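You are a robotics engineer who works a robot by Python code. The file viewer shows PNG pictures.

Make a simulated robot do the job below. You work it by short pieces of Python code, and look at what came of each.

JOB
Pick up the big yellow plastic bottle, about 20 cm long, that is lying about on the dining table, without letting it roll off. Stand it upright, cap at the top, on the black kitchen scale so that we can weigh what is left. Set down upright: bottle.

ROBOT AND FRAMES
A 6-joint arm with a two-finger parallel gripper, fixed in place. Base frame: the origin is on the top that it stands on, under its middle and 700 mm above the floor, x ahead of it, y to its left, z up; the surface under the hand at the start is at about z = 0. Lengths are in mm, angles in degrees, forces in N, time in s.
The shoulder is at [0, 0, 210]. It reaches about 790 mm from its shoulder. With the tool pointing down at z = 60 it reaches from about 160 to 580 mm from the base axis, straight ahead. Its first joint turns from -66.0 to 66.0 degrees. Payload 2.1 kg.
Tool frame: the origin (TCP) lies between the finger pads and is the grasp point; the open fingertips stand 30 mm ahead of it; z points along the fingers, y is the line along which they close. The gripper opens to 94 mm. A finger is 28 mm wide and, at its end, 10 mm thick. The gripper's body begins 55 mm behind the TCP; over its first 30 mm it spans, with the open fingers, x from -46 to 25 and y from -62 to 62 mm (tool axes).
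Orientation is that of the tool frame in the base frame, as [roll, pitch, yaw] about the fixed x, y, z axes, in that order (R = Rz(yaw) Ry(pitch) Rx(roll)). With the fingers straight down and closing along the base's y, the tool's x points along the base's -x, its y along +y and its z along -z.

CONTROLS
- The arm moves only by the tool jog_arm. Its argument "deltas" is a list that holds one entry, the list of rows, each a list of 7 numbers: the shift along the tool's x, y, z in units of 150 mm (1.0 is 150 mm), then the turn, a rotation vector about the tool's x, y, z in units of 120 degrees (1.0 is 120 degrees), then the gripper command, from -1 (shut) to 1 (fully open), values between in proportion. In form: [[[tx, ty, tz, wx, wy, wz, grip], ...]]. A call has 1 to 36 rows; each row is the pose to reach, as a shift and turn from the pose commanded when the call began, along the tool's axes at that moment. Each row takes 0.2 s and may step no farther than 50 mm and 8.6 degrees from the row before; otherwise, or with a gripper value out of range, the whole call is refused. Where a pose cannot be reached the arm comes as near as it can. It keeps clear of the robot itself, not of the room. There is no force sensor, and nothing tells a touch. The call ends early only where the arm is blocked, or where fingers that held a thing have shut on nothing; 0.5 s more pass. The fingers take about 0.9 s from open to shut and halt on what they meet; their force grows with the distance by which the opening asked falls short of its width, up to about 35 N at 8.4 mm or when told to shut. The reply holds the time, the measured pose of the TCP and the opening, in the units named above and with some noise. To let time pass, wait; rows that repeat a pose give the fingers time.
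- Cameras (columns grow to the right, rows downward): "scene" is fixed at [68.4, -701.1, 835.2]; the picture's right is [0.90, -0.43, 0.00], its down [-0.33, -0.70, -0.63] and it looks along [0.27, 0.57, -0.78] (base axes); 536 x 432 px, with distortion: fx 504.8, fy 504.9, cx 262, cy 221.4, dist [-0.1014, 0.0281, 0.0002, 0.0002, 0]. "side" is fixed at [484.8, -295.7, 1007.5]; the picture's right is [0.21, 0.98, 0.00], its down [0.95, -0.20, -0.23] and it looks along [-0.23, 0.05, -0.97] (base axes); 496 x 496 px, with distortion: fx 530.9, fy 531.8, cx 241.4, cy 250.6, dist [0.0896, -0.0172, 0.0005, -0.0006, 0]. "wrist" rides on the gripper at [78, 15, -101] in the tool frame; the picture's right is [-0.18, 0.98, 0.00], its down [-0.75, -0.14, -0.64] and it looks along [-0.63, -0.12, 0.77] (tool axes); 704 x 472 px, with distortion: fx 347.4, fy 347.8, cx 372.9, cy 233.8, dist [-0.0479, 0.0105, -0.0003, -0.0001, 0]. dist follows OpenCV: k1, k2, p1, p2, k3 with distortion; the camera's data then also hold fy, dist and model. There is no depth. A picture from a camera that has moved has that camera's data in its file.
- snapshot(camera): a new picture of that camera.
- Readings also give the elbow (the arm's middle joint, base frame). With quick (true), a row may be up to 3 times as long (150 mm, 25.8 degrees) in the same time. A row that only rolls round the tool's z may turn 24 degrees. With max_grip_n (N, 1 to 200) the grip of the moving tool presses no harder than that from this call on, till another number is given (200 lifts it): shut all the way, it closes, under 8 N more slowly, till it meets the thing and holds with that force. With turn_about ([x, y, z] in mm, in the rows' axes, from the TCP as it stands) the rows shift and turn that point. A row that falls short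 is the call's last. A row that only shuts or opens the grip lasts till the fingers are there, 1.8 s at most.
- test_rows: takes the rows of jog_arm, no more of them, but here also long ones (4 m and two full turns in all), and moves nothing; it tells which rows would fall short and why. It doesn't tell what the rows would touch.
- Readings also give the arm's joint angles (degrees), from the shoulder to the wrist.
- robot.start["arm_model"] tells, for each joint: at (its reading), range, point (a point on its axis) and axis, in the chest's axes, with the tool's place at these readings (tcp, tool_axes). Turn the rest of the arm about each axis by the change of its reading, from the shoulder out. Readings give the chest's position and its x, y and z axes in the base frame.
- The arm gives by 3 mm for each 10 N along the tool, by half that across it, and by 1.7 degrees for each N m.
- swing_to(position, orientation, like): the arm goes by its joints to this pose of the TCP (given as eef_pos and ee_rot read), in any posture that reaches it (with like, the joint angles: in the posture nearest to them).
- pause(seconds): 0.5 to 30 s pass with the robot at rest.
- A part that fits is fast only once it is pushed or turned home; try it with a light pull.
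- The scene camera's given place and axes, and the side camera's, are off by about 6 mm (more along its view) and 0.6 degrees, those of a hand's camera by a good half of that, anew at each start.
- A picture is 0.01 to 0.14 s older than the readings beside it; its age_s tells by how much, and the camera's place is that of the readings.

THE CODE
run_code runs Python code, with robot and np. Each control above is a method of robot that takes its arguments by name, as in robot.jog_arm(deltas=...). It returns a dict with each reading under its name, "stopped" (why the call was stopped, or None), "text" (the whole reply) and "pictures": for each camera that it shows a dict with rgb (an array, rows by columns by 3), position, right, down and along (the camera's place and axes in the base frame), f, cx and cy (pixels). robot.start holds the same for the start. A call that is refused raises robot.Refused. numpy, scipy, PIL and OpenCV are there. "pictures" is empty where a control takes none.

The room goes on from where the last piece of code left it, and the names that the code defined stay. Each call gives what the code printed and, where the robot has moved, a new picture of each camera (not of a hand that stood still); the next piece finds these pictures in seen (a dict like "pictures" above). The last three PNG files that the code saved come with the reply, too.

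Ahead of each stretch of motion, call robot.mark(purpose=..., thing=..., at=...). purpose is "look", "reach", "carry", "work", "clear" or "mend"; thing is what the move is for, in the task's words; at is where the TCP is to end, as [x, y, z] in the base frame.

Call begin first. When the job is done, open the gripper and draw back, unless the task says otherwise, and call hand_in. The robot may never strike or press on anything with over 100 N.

Request:
begin()

```text
The code runs in /workdir/runs/start0.
time_s: 0.0
eef_pos: [370.7, -99.7, 379.4]
ee_rot: [180.0, 0.0, -179.9]
width: 93.9
joint angles: [15.1, 15.8, 0.0, 60.0, 0.0, 90.0, -15.0]
elbow: [64.3, -17.8, 449.3]
chest position: [0.7, -0.7, 208.9]
chest axes: [[1.0, -0.0004, 0.0], [0.0004, 1.0, 0.0], [0.0, 0.0, 1.0]]
at 0 s; pictures: scene, wrist, side
```

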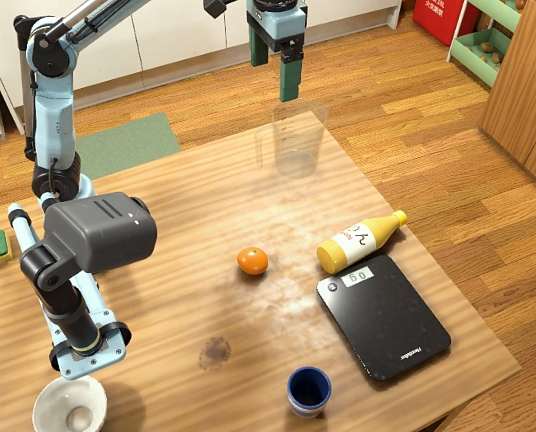

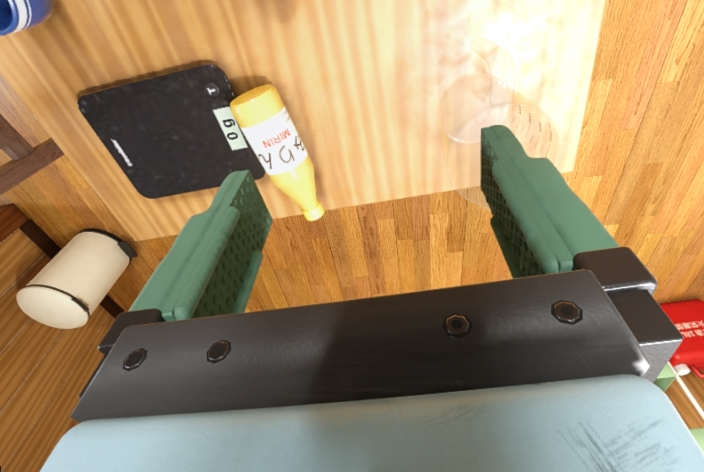

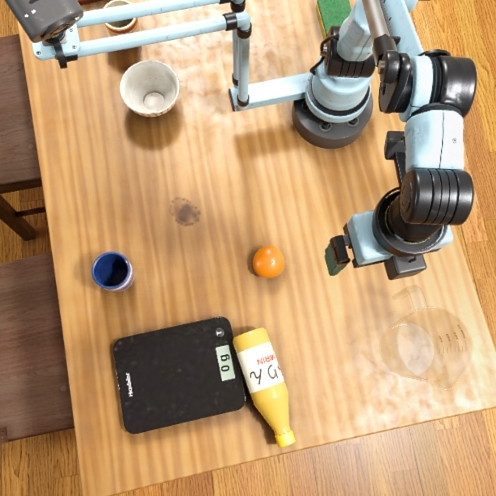

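```python
import numpy as np, cv2
from PIL import Image
s=robot.start
for k,v in s.items():
    if k!='pictures': print(k,':',v)
for k,p in s['pictures'].items():
    print(k,{a:b for a,b in p.items() if a!='rgb'})
def up(p,box,sc,name):
    im=Image.fromarray(np.asarray(p['rgb']).astype(np.uint8)).crop(box)
    im=im.resize((im.width*sc,im.height*sc),Image.BICUBIC); im.save(name)
P0=s['pictures']
up(P0['side'],(100,290,320,470),5,'a.png')
up(P0['scene'],(290,190,470,390),5,'b.png')
up(P0['wrist'],(60,40,350,240),4,'c.png')
```

```text
stopped : None
text : time_s: 0.0
eef_pos: [370.7, -99.7, 379.4]
ee_rot: [180.0, 0.0, -179.9]
width: 93.9
joint angles: [15.1, 15.8, 0.0, 60.0, 0.0, 90.0, -15.0]
elbow: [64.3, -17.8, 449.3]
chest position: [0.7, -0.7, 208.9]
chest axes: [[1.0, -0.0004, 0.0], [0.0004, 1.0, 0.0], [0.0, 0.0, 1.0]]
time_s : 0.0
eef_pos : [370.7, -99.7, 379.4]
ee_rot : [180.0, 0.0, -179.9]
width : 93.9
joint angles : [15.1, 15.8, 0.0, 60.0, 0.0, 90.0, -15.0]
elbow : [64.3, -17.8, 449.3]
chest position : [0.7, -0.7, 208.9]
chest axes : [[1.0, -0.0004, 0.0], [0.0004, 1.0, 0.0], [0.0, 0.0, 1.0]]
arm_model : {'at': [15.06, 15.78, 0.0, 60.03, 0.0, 90.0, -15.04], 'range': [[-64.0, 64.0], [-52.0, 84.0], [0.0, 0.0], [28.0, 167.0], [-164.0, 164.0], [-115.0, 115.0], [-172.0, 172.0]], 'point': [[0.0, 0.0, -110.0], [0.0, 0.0, 0.0], [19.7, -5.3, 72.2], [65.7, -17.7, 240.6], [274.8, -73.9, 365.5], [371.4, -99.9, 365.5], [371.4, -99.9, 304.5]], 'axis': [[0.0, 0.0, -1.0], [0.0, 0.0, 0.0], [0.0, 0.0, 0.0], [0.0, 0.0, 0.0], [0.9657, -0.2598, 0.0], [0.2598, 0.9657, -0.0001], [0.0, -0.0001, -1.0]], 'slides': [False, False, False, False, False, False, False], 'tcp': [371.4, -99.9, 169.5], 'tool_axes': [[-1.0, 0.0003, 0.0], [0.0003, 1.0, -0.0001], [0.0, -0.0001, -1.0]]}
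scene {'position': array([  68.4, -701.1,  835.2]), 'right': array([ 0.9028, -0.43  ,  0.    ]), 'down': array([-0.3347, -0.7027, -0.6279]), 'along': array([ 0.27  ,  0.5669, -0.7783]), 'f': 504.8, 'cx': 262.0, 'cy': 221.4, 'fy': 504.9, 'dist': array([-0.1014,  0.0281,  0.0002,  0.0002,  0.    ]), 'model': 'radial', 'age_s': 0.056}
wrist {'position': array([292.3, -83.1, 480.9]), 'right': array([1.851e-01, 9.827e-01, 8.000e-04]), 'down': array([ 0.7538, -0.1426,  0.6414]), 'along': array([ 0.6305, -0.1181, -0.7672]), 'f': 347.4, 'cx': 372.9, 'cy': 233.8, 'fy': 347.8, 'dist': array([-0.0479,  0.0105, -0.0003, -0.0001,  0.    ]), 'model': 'radial', 'age_s': 0.015}
side {'position': array([ 484.8, -295.7, 1007.5]), 'right': array([0.2053, 0.9787, 0.    ]), 'down': array([ 0.9517, -0.1996, -0.2333]), 'along': array([-0.2284,  0.0479, -0.9724]), 'f': 530.9, 'cx': 241.4, 'cy': 250.6, 'fy': 531.8, 'dist': array([ 0.0896, -0.0172,  0.0005, -0.0006,  0.    ]), 'model': 'radial', 'age_s': 0.088}
at 0 s; pictures: a.png, b.png, c.png
```

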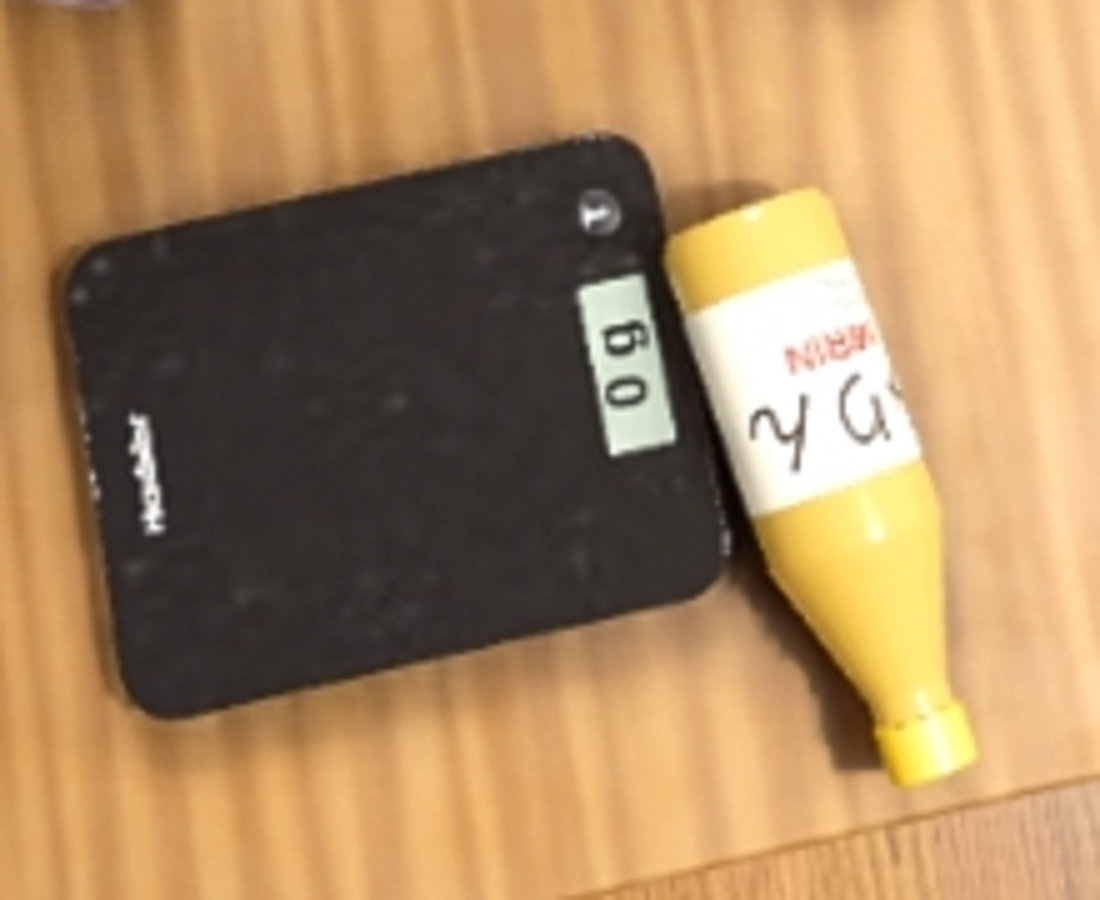

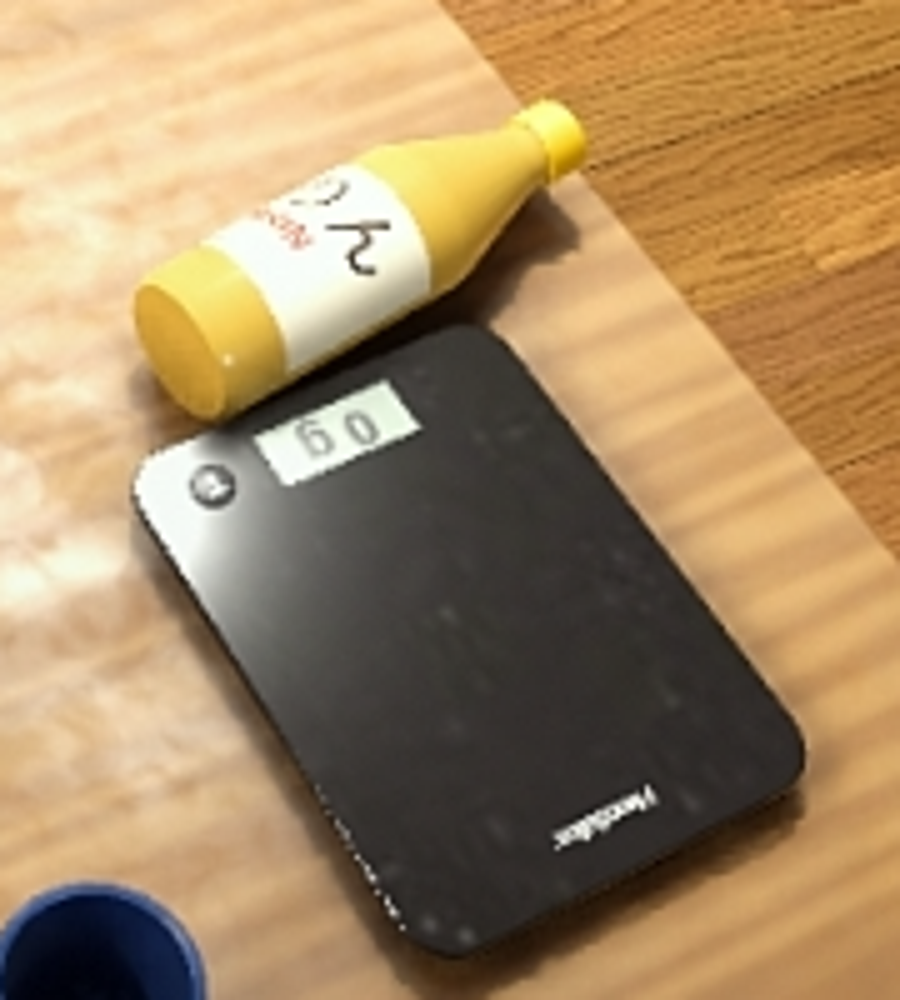

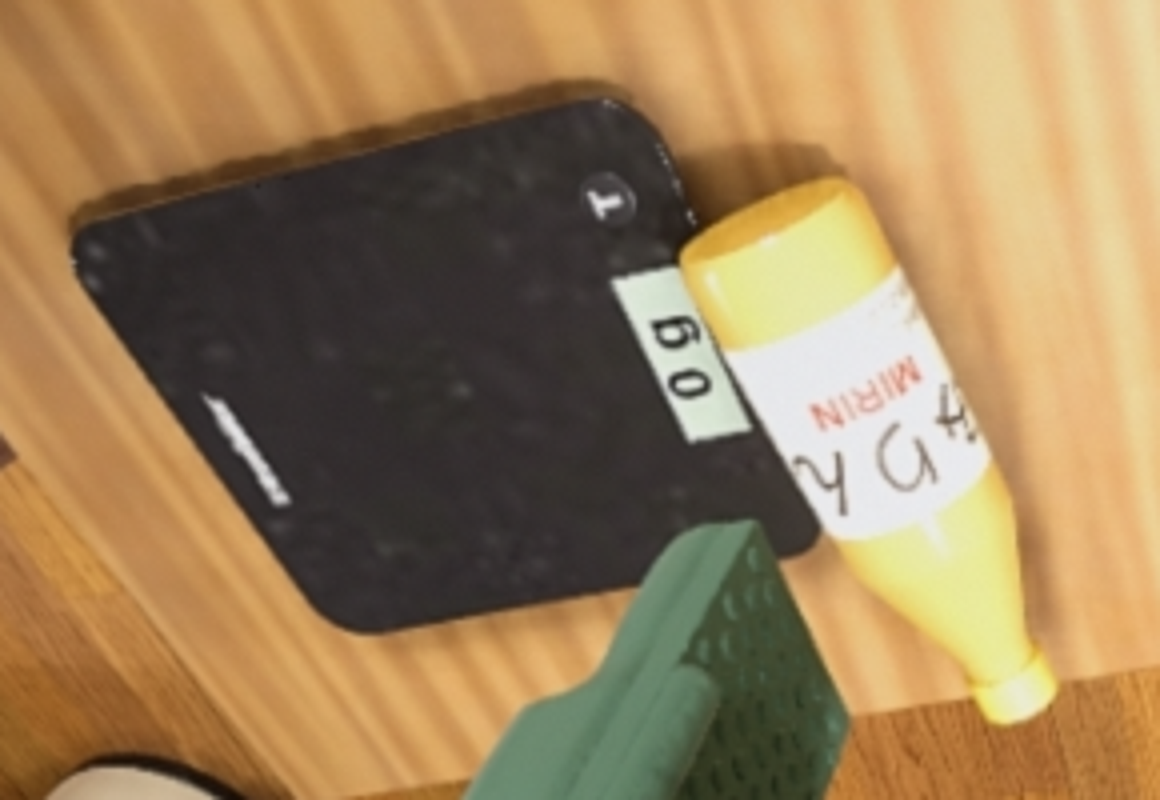

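```python
from scipy.spatial.transform import Rotation as Rot
from scipy.optimize import least_squares
def K(p): return np.array([[p['f'],0,p['cx']],[0,p.get('fy',p['f']),p['cy']],[0,0,1.]])
def CR(p): return np.array([p['right'],p['down'],p['along']],float)
def ray(p,uv):
    n=cv2.undistortPoints(np.array([[uv]],float),K(p),np.array(p['dist'],float))[0,0]
    d=CR(p).T@np.array([n[0],n[1],1]); return np.array(p['position'],float),d/np.linalg.norm(d)
def proj(p,X):
    X=np.atleast_2d(np.array(X,float)); c=(X-p['position'])@CR(p).T
    return cv2.projectPoints(c,np.zeros(3),np.zeros(3),K(p),np.array(p['dist'],float))[0][:,0]
def onz(p,uv,z):
    o,d=ray(p,uv); return o+d*(z-o[2])/d[2]
def tri(obs):
    A=np.zeros((3,3));b=np.zeros(3)
    for p,uv in obs:
        o,d=ray(p,uv);M=np.eye(3)-np.outer(d,d);A+=M;b+=M@o
    X=np.linalg.solve(A,b)
    return X.round(1),[ (proj(p,X)[0]-uv).round(1) for p,uv in obs]
S,C,W=P0['side'],P0['scene'],P0['wrist']
a=lambda x,y:(S,np.array([100+(x+.5)/5-.5,290+(y+.5)/5-.5]))
b=lambda x,y:(C,np.array([290+(x+.5)/5-.5,190+(y+.5)/5-.5]))
c=lambda x,y:(W,np.array([60+(x+.5)/4-.5,40+(y+.5)/4-.5]))
feats={'T':[a(598,212),b(212,486),c(608,201)],
'd1':[a(579,287),b(287,486),c(611,279)],
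'd2':[a(641,274),b(254,435)],
'd3':[a(677,442),b(388,380),c(750,430)],
'd4':[a(611,457),b(421,429),c(689,442)],
'logo':[a(145,473),b(605,818),c(247,450)],
'cap':[a(927,745),b(549,141),c(1013,685)],
'N':[a(800,358),b(298,238),c(825,415)],
}
for k,o in feats.items(): print(k,tri(o),tri(o[:2])[0])
print('orange',tri([(S,(268,262)),(C,(252.5,261))]))
print('stain',tri([(S,(185,211)),(C,(214,352))]))
print('tablecorner', onz(C,(521,368),0), onz(C,(314,110),0),onz(W,(574,172),0))
for uv in [(110,495),(300,449),(495,407),(82,490),(20,30)]: print(onz(S,uv,0))
```

```text
T (array([ 394.9, -314.1,   28.9]), [array([ 2.2, -1. ]), array([-1. ,  1.9]), array([-0.9,  3.9])]) [ 395.6 -317.1   38.7]
d1 (array([ 419.7, -325.9,   27.7]), [array([ 2.3, -1. ]), array([-1.3,  2.2]), array([-0.9,  4.4])]) [ 420.4 -329.1   38.8]
d2 (array([ 420.3, -306. ,   40.9]), [array([ 0.6, -0.9]), array([0.9, 0.3])]) [ 420.3 -306.    40.9]
d3 (array([ 480. , -302.2,   27.3]), [array([ 2.3, -1. ]), array([-1.2,  2.2]), array([-0.8,  3.9])]) [ 480.  -305.4   38.6]
d4 (array([ 480.2, -326.2,   26.3]), [array([ 2.3, -1.1]), array([-1. ,  2.2]), array([-0.8,  3.6])]) [ 480.  -329.1   37.2]
logo (array([ 450.7, -488.5,   26.5]), [array([ 2.6, -1.2]), array([-0.8,  2.5]), array([-0.6,  3.6])]) [ 450.7 -489.6   37.7]
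cap (array([ 596.2, -238.5,   40.6]), [array([ 2.5, -0.3]), array([-1.5,  2.2]), array([-1.3,  3.2])]) [ 593.7 -243.1   54. ]
N (array([ 461.6, -254.9,   72.2]), [array([ 2.2, -1.1]), array([-1.1,  2.1]), array([-0.9,  4.1])]) [ 461.8 -258.4   82.4]
orange (array([ 287.6, -202.7,   39.6]), [array([ 0.5, -0.9]), array([0.9, 0.3])])
stain (array([ 152.7, -336.7,   24.1]), [array([ 0.5, -1. ]), array([1.1, 0.4])])
tablecorner [ 628.7189673  -590.86385055    0.        ] [640.76811429 185.63041859   0.        ] [621.06129447 181.82026976   0.        ]
[ 624.55434362 -556.10254205    0.        ]
[ 622.25722796 -218.46505424    0.        ]
[620.73654484 137.547353     0.        ]
[ 606.22050104 -601.69797151    0.        ]
[-313.70072247 -603.72874667    0.        ]
at 0 s; pictures: none, as the robot has not moved
```

```python
def avg(cam,n=6):
    ps=[robot.snapshot(camera=cam)['pictures'][cam] for i in range(n)]
    p=dict(ps[-1]); p['rgb']=np.mean([np.asarray(q['rgb'],float) for q in ps],0).round().astype(np.uint8)
    for k in ['position','right','down','along']: p[k]=np.mean([q[k] for q in ps],0)
    return p
S=avg('side');C=avg('scene');W=avg('wrist')
print({a_:b_ for a_,b_ in W.items() if a_!='rgb'})
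up(S,(0,0,496,496),3,'a.png');up(C,(0,0,536,432),3,'b.png');up(W,(0,0,704,472),2,'c.png')
```

```text
{'position': array([292.3, -83.1, 480.9]), 'right': array([1.851e-01, 9.827e-01, 8.000e-04]), 'down': array([ 0.7538, -0.1426,  0.6414]), 'along': array([ 0.6305, -0.1181, -0.7672]), 'f': 347.4, 'cx': 372.9, 'cy': 233.8, 'fy': 347.8, 'dist': array([-0.0479,  0.0105, -0.0003, -0.0001,  0.    ]), 'model': 'radial', 'age_s': 0.015}
at 0 s; pictures: a.png, b.png, c.png
```

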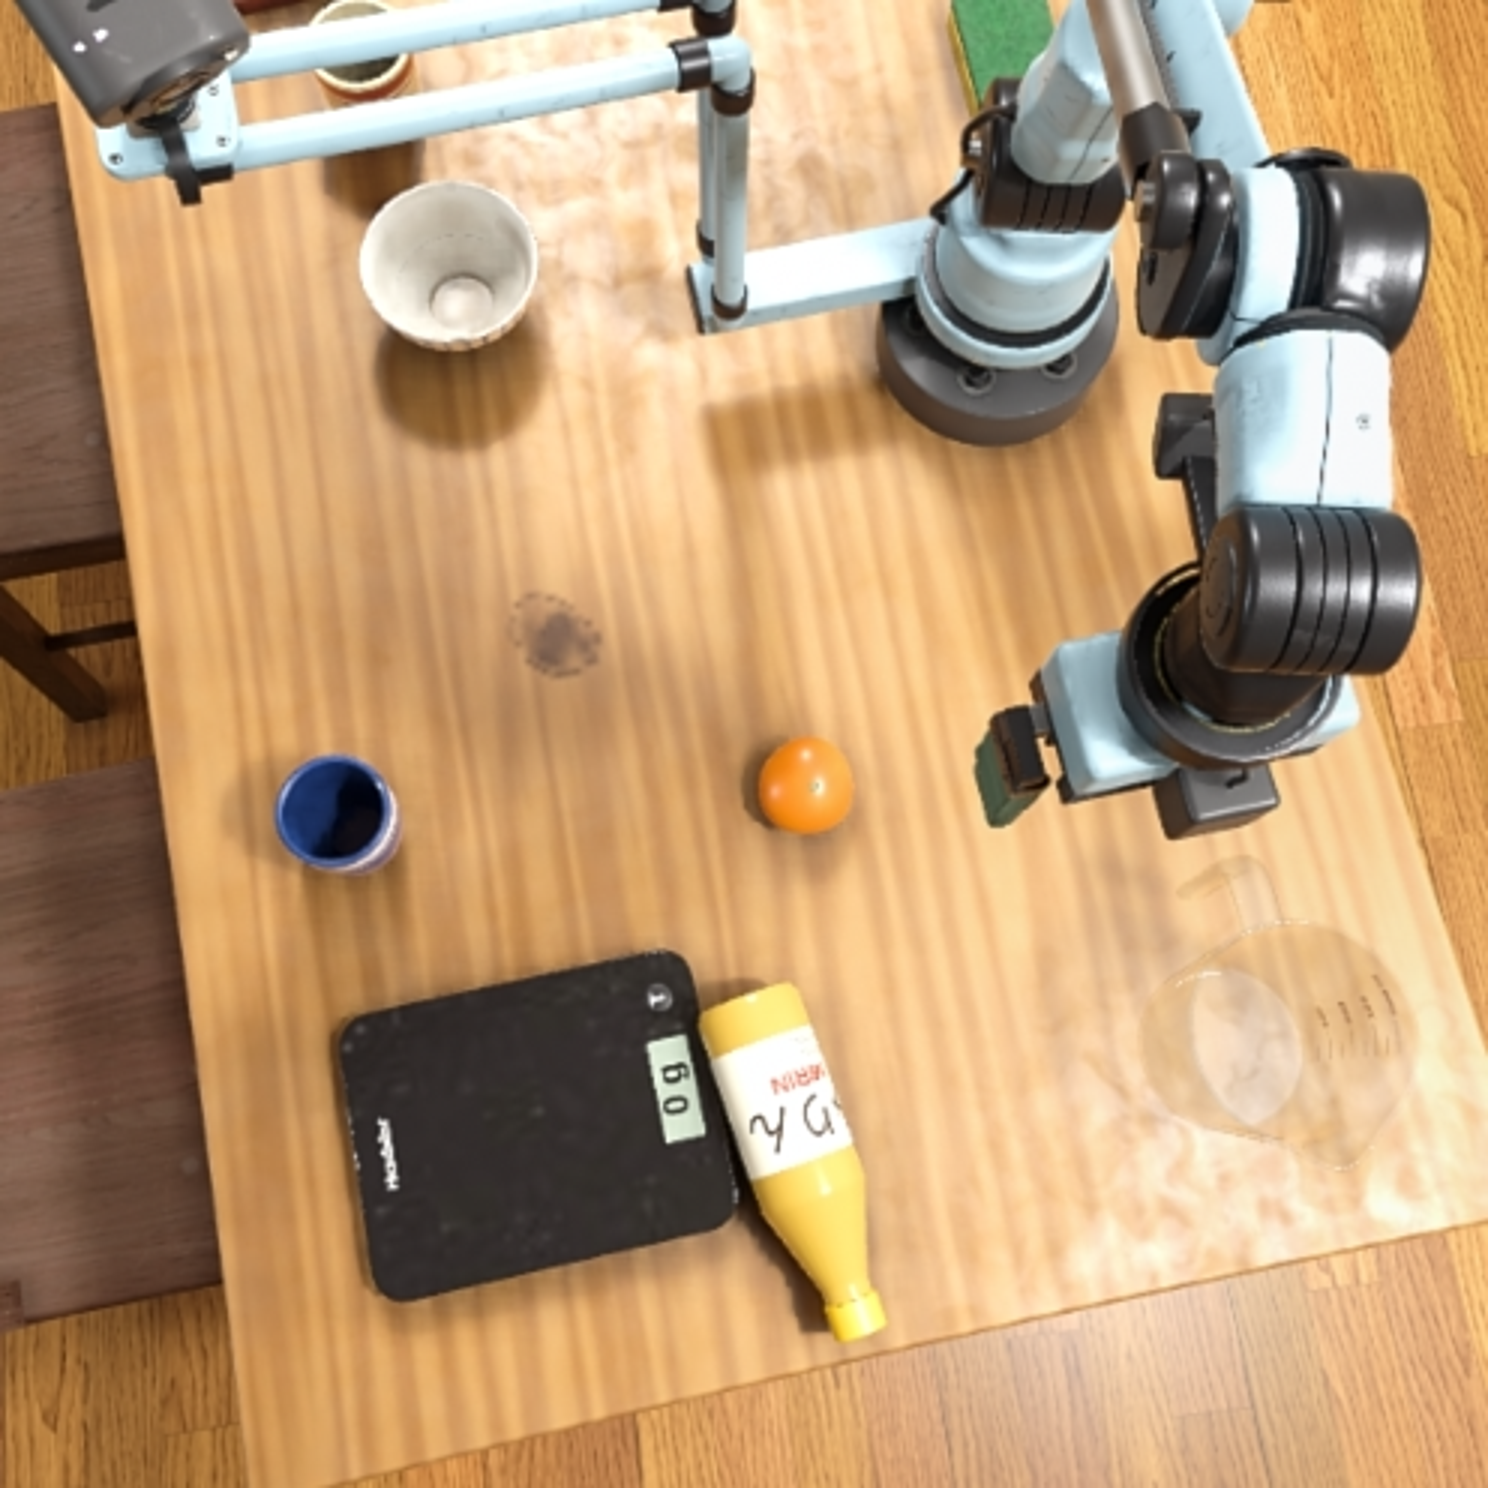

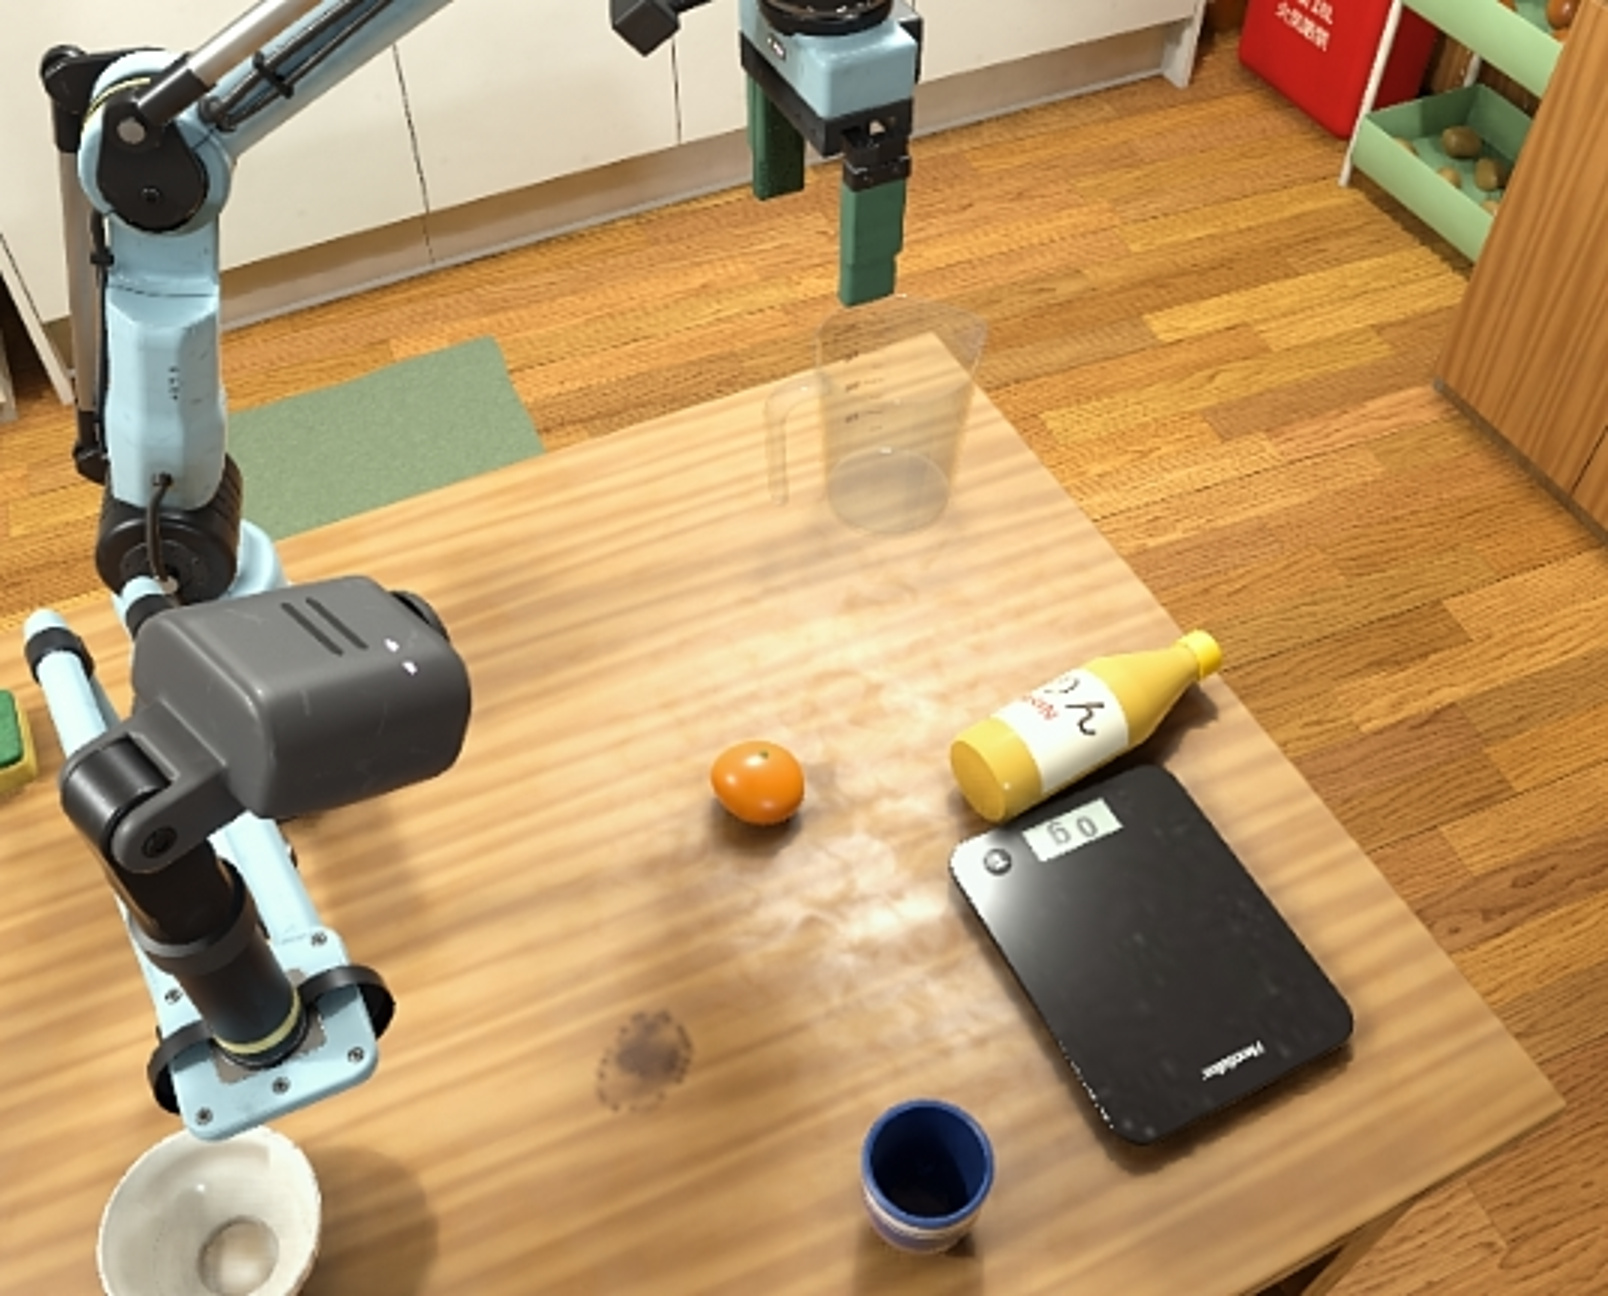

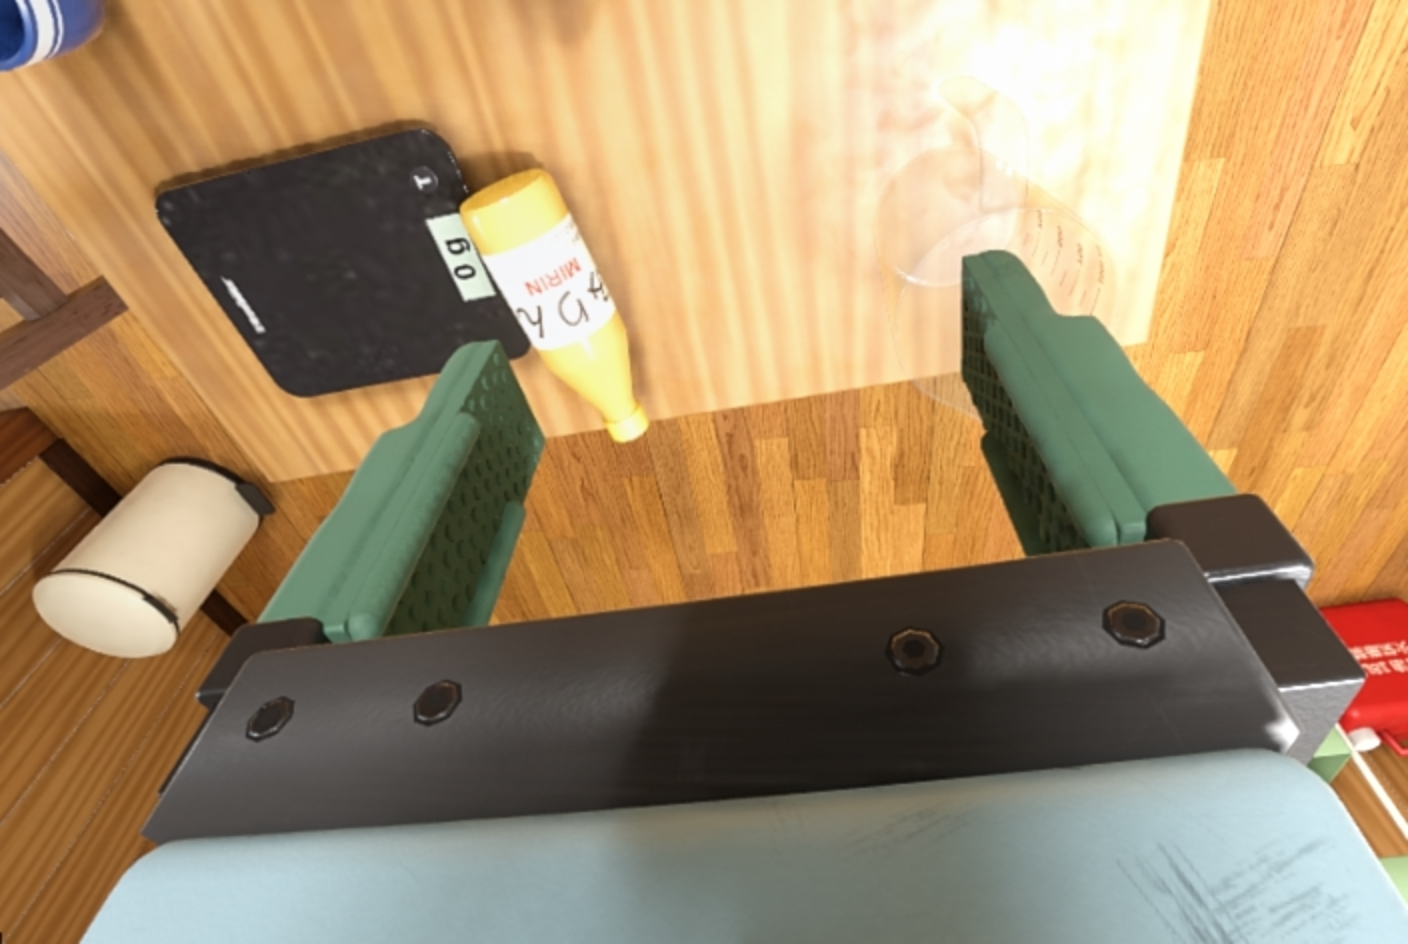

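```python
from PIL import ImageDraw
def ov(p,box,sc,name,pts=None,lines=None):
    im=Image.fromarray(np.asarray(p['rgb']).astype(np.uint8)).crop(box)
    im=im.resize((im.width*sc,im.height*sc),Image.BICUBIC); d=ImageDraw.Draw(im)
    f=lambda uv:((uv[0]+.5-box[0])*sc,(uv[1]+.5-box[1])*sc)
    if pts is not None:
        for uv in proj(p,pts):
            x,y=f(uv); d.ellipse((x-3,y-3,x+3,y+3),outline='red',fill='red')
    for L in lines or []:
        d.line([f(uv) for uv in proj(p,L)],fill='cyan',width=1)
    im.save(name)
T0=np.array(s['eef_pos']);R0=Rot.from_euler('xyz',s['ee_rot'],degrees=True).as_matrix()
fp=[T0+R0@np.array([x,y,30]) for x in(-14,14) for y in(-57,-47,47,57)]
ov(C,(230,10,330,120),9,'a.png',fp)
circ=lambda c,r:[np.array(c)+r*np.array([np.cos(t),np.sin(t),0]) for t in np.linspace(0,2*np.pi,60)]
ov(S,(280,70,390,290),6,'b.png',fp,[circ([0,0,0],80)])
ov(W,(190,100,560,280),4,'c.png',fp)
```

```text
at 0 s; pictures: a.png, b.png, c.png
```

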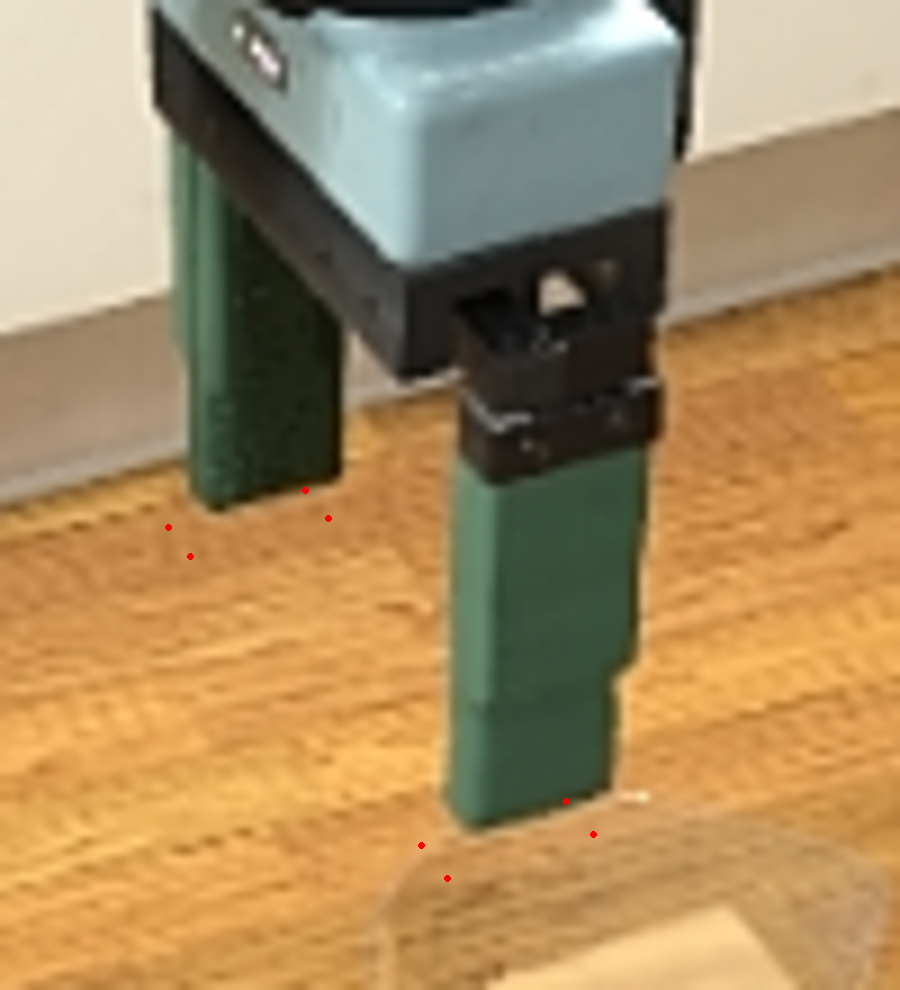

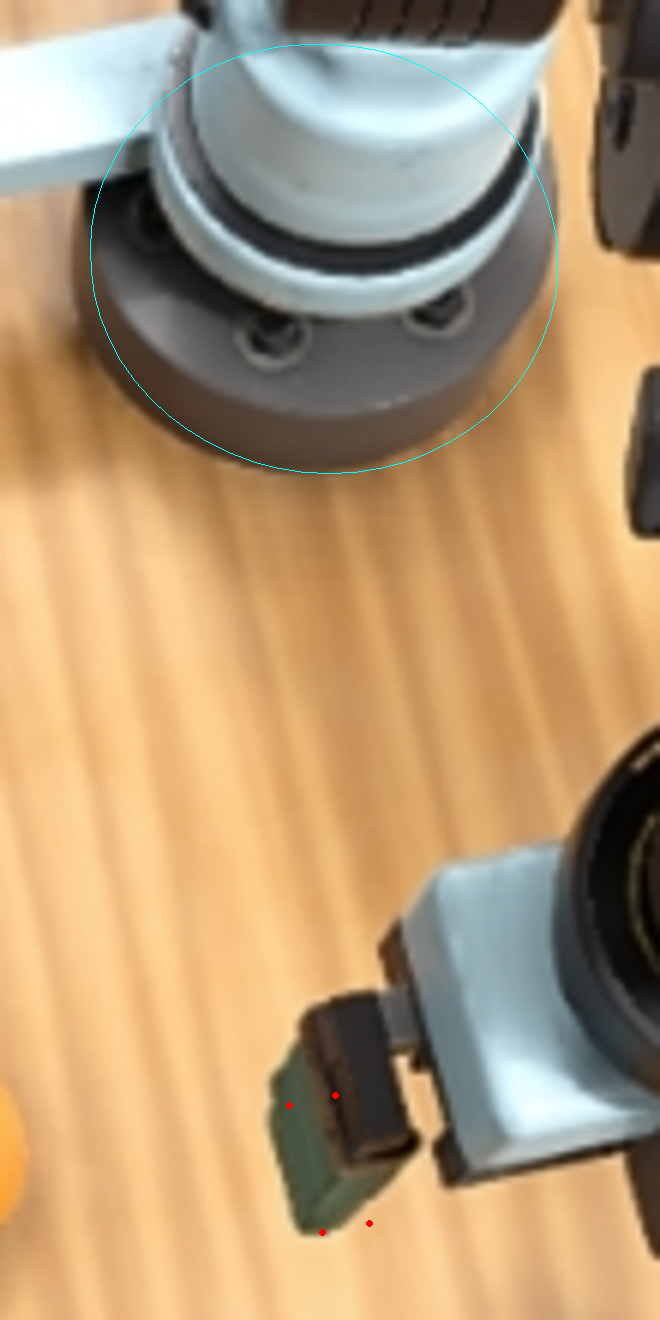

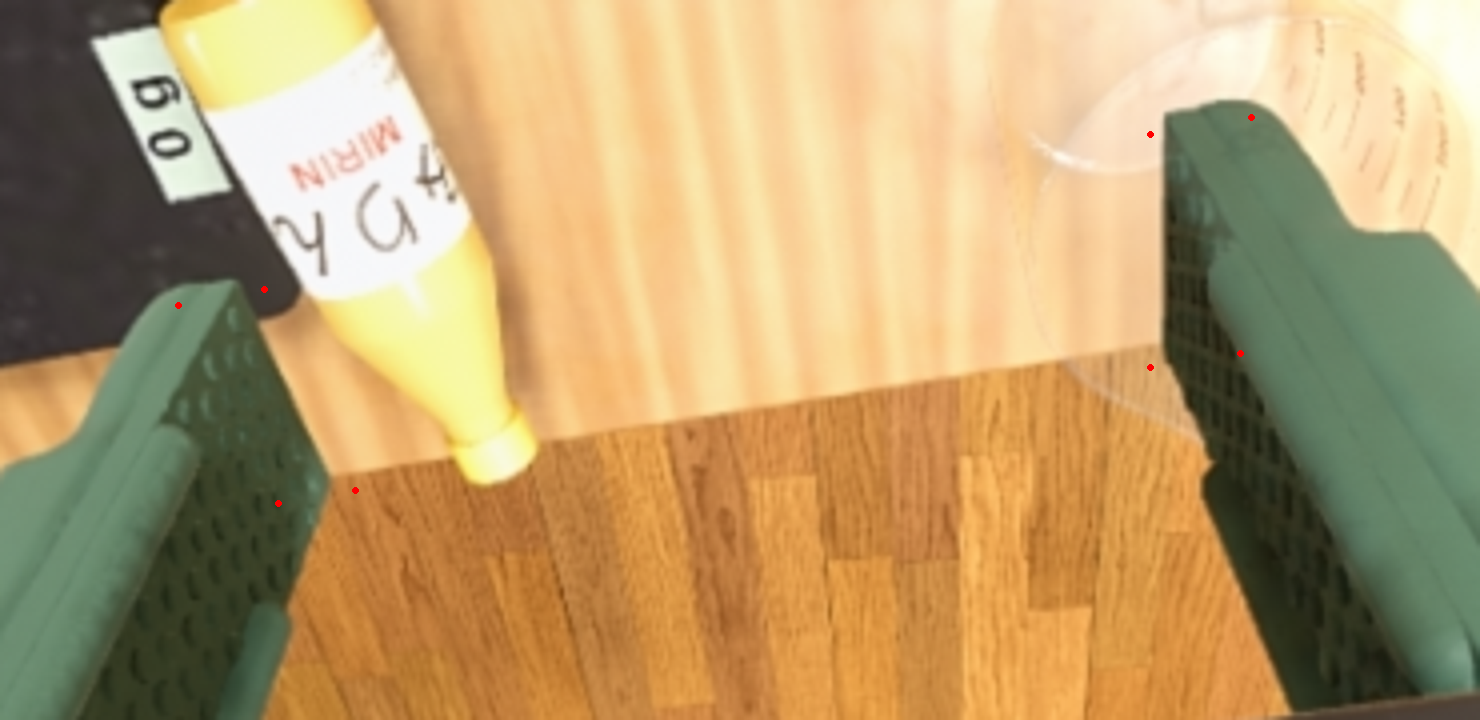

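```python
def px(box0,sc): return lambda x,y:np.array([box0[0]+(x+.5)/sc-.5,box0[1]+(y+.5)/sc-.5])
A=px((100,290),5);B=px((290,190),5);Cw=px((60,40),4)
A3=px((0,0),3);W2=px((0,0),2)
Fa=px((230,10),9);Fb=px((280,70),6);Fc=px((190,100),4)
def corr(p,v):
    q=dict(p); Rm=CR(p); 
    U,_,Vt=np.linalg.svd(Rm);Rm=U@Vt
    q['position']=np.array(p['position'])+Rm.T@v[:3]
    Rn=Rot.from_rotvec(np.radians(v[3:6])).as_matrix()@Rm
    q['right'],q['down'],q['along']=Rn; return q
views={'S':(S,0),'C':(C,1),'W':(W,2)}
# name: (kind, init, obs)
pts={
'T':('free',[('S',A(598,212)),('C',B(212,486)),('W',Cw(608,201))]),
'd1':('scale',[('S',A(579,287)),('C',B(287,486)),('W',Cw(611,279))]),
'd2':('scale',[('S',A(641,274)),('C',B(254,435))]),
'd3':('scale',[('S',A(677,442)),('C',B(388,380)),('W',Cw(750,430))]),
'd4':('scale',[('S',A(611,457)),('C',B(421,429)),('W',Cw(689,442))]),
'logo':('scale',[('S',A(145,473)),('C',B(605,818)),('W',Cw(247,450))]),
'N':('free',[('S',A(800,358)),('C',B(298,238)),('W',Cw(825,415))]),
'stain':('table',[('S',A3(556,636)),('C',A3(644,1060))]),
'stem':('free',[('S',A3(817,787)),('C',A3(764,754))]),
'c1':('table',[('C',A3(1564,1104)),('W',W2(253,484))]),
'c2':('table',[('C',A3(934,332)),('W',W2(1147,343))]),
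}
pts.pop('c1')
tp=lambda x,y:T0+R0@np.array([x,y,30])
known=[('C',tp(14,47),Fa(214,513),1),('C',tp(-14,47),Fa(343,479),1),('C',tp(14,-57),Fa(472,833),1),('C',tp(-14,-57),Fa(613,790),1),
('S',tp(-14,-57),Fb(300,1235),1.2),('S',np.array([0,0,0.]),proj(S,[0,0,0])[0]+np.array([-3.3,0.1]),1.5),
('W',tp(14,-47),Fc(236,280),2.5),('W',tp(-14,-47),Fc(331,484),2.5),('W',tp(14,47),Fc(1165,113),2.5),('W',tp(-14,47),Fc(1163,356),2.5)]
# table edge x=+ : points on a line at z=0
edge=[('S',A3(330,1486)),('S',A(1098,775)),('S',A3(1486,1220)),('C',A3(1564,1104)),('C',B(895,558)),('C',B(440,0)),('W',Fc(335,474)),('W',Fc(700,416)),('W',Fc(1050,360)),('W',W2(300,480))]
def BA(verbose=True):
    names=list(pts)
    X0=[tri([(views[v][0],uv) for v,uv in pts[n][1]])[0] for n in names]
    x0=np.r_[np.zeros(18),25,620,0,np.ravel(X0)]
    def res(x):
        cams={k:corr(p,x[6*i:6*i+6]) for k,(p,i) in views.items()}
        r=[]
        for i,k in enumerate([1,1,.6]): r+=list(x[6*i:6*i+6]/(k*np.array([4,4,8,.4,.4,.4])))
        for j,n in enumerate(names):
            X=x[21+3*j:24+3*j]; kind,obs=pts[n]
            if kind=='table': r.append(X[2]/.3)
            if kind=='scale': r.append((X[2]-x[18])/.3)
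            for v,uv in obs: r+=list((proj(cams[v],X)[0]-uv)/(.4 if v in 'SCW' else .8))
        for v,X,uv,sg in known: r+=list((proj(cams[v],X)[0]-uv)/sg)
        for v,uv in edge:
            X=onz(cams[v],uv,0); r.append((X[0]-x[19]-x[20]*X[1]/1000)/1.2)
        return np.array(r)
    o=least_squares(res,x0); x=o.x; cov=np.linalg.inv(o.jac.T@o.jac); sd=np.sqrt(np.diag(cov))
    if verbose:
        print('cost',o.cost,len(o.fun)-len(x)); print(x[:18].reshape(3,6).round(2)); print('scale z',x[18],sd[18],'edge',x[19:21])
        for j,n in enumerate(names): print(n,x[21+3*j:24+3*j].round(1),sd[21+3*j:24+3*j].round(1))
    return x,o
x,o=BA(); print(o.fun.round(1))
Sc,Cc,Wc=corr(S,x[:6]),corr(C,x[6:12]),corr(W,x[12:18])
```

```text
cost 9.951996797511729 56
[[ 1.65  0.11  2.78 -0.05 -0.25 -0.01]
 [-0.73  2.5   1.08  0.33  0.17  0.17]
 [ 0.91  0.22  6.24  0.04  0.1  -0.02]]
scale z 19.319337385005266 1.2205508828963125 edge [620.6842976   -5.19869128]
T [ 395.3 -312.9   20.6] [1.3 1.4 1.5]
d1 [ 420.  -324.8   19.3] [1.3 1.4 1.2]
d2 [ 420.4 -300.9   19.4] [1.3 1.4 1.2]
d3 [ 480.5 -300.9   19.3] [1.4 1.4 1.2]
d4 [ 480.5 -324.9   19.3] [1.4 1.4 1.2]
logo [ 451.1 -487.8   19.3] [1.6 1.9 1.2]
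N [ 462.  -253.4   64.7] [1.2 1.2 1.3]
stain [ 148.1 -332.9   -0. ] [1.5 1.8 0.3]
stem [ 291.4 -191.1   42.6] [1.1 1.3 1.9]
c2 [620.8 176.8  -0. ] [1.7 1.9 0.3]
[ 0.4  0.   0.3 -0.1 -0.6 -0.  -0.2  0.6  0.1  0.8  0.4  0.4  0.4  0.1
  1.3  0.2  0.4 -0.1 -0.5  0.5  0.5 -0.7  0.1 -0.8  0.  -0.2  0.1 -0.8
  0.3  0.1  0.5  0.3  0.9  0.3 -0.   1.2  0.1 -0.3 -0.1 -0.3  0.3  0.3
  0.3 -0.2 -0.1 -0.3  0.  -0.5 -0.2  0.3 -0.1  0.5  0.  -0.4  0.2 -0.4
  0.6 -0.4 -0.4  0.2 -0.1  0.3  0.1 -0.  -0.1 -0.2  0.1 -0.1  0.1 -0.1
  0.1  0.  -0.   0.3 -0.5 -0.1 -0.3 -0.3  0.   0.8 -0.4 -0.4  0.3  0.2
  0.2  0.3  0.1  0.2  0.1  0.1 -0.4  0.4  0.2 -0.3 -0.1 -0.2  0.  -0.1
 -0.  -0.1 -1.3  0.1  0.8 -0.7 -0.1 -0.1  1.7]
at 0 s; pictures: none, as the robot has not moved
```

```python
for uv in [(100,242),(570,135),(655,180),(728,530),(690,600),(190,717),(120,670),(68,300)]: print('S',onz(Sc,A(*uv),19.3).round(1))
for uv in [(165,447),(440,328),(505,345),(795,720),(780,800),(480,950),(400,925),(135,510)]: print('C',onz(Cc,B(*uv),19.3).round(1))
# silhouette rays tangent to the body cylinder
sil=[(Sc,A(670,265)),(Sc,A(686,315)),(Sc,A(752,515)),(Sc,A(832,205)),(Sc,A(851,260)),(Sc,A(922,458)),
(Cc,B(203,242)),(Cc,B(352,163)),(Cc,B(288,381)),(Cc,B(431,299)),
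(Wc,Cw(725,350)),(Wc,Cw(827,535)),(Wc,Cw(900,266)),(Wc,Cw(992,460))]
def resb(v):
    y0,ang,r,z=v; p0=np.array([450,y0,z]); u=np.array([np.cos(ang),np.sin(ang),0]); out=[]
    for p,uv in sil:
        o_,d=ray(p,uv); n=np.cross(u,d); n/=np.linalg.norm(n); out.append(abs((o_-p0)@n)-r)
    return out
ob=least_squares(resb,[-250,.1,32,32]); print(ob.x,np.degrees(ob.x[1]),ob.fun.round(1))
y0,ang,rb,zb=ob.x; u=np.array([np.cos(ang),np.sin(ang),0]); p0=np.array([450,y0,zb]); vv=np.array([-u[1],u[0],0]); ez=np.array([0,0,1.])
def ring(c,ax,r):
    ax=np.array(ax,float);e1=np.cross(ax,[0.3,0.9,0.1]);e1/=np.linalg.norm(e1);e2=np.cross(ax,e1)
    return [c+r*(np.cos(t)*e1+np.sin(t)*e2) for t in np.linspace(0,2*np.pi,50)]
prof=[(-45,rb-3),(-42,rb),(-15,rb),(57,rb),(72,rb),(137,15),(157,15)]
L=[ring(p0+u*t,u,r) for t,r in prof]
ov(Sc,(200,300,320,460),7,'a.png',None,L);ov(Cc,(300,195,420,300),8,'b.png',None,L);ov(Wc,(200,60,350,240),6,'c.png',None,L)
```

```text
S [ 367.5 -491.9   19.3]
S [ 365.2 -317.2   19.3]
S [ 387.9 -289.7   19.3]
S [ 513.9 -289.    19.3]
S [ 534.1 -307.1   19.3]
S [ 534.9 -484.9   19.3]
S [ 514.4 -506.3   19.3]
S [ 385.5 -506.1   19.3]
C [ 387.7 -290.1   19.3]
C [ 512.8 -288.8   19.3]
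C [ 531.6 -306.7   19.3]
C [ 534.7 -487.2   19.3]
C [ 510.9 -509.6   19.3]
C [ 386.1 -508.5   19.3]
C [ 366.6 -489.3   19.3]
C [ 364.1 -309.4   19.3]
[-2.55440830e+02  1.20092103e-01  3.14282560e+01  3.29099478e+01] 6.8807706810503735 [-0.1  0.  -0.  -0.4 -0.4  0.3 -0.  -0.3 -0.1 -0.3 -0.4  1.   0.5  0.3]
at 0 s; pictures: a.png, b.png, c.png
```

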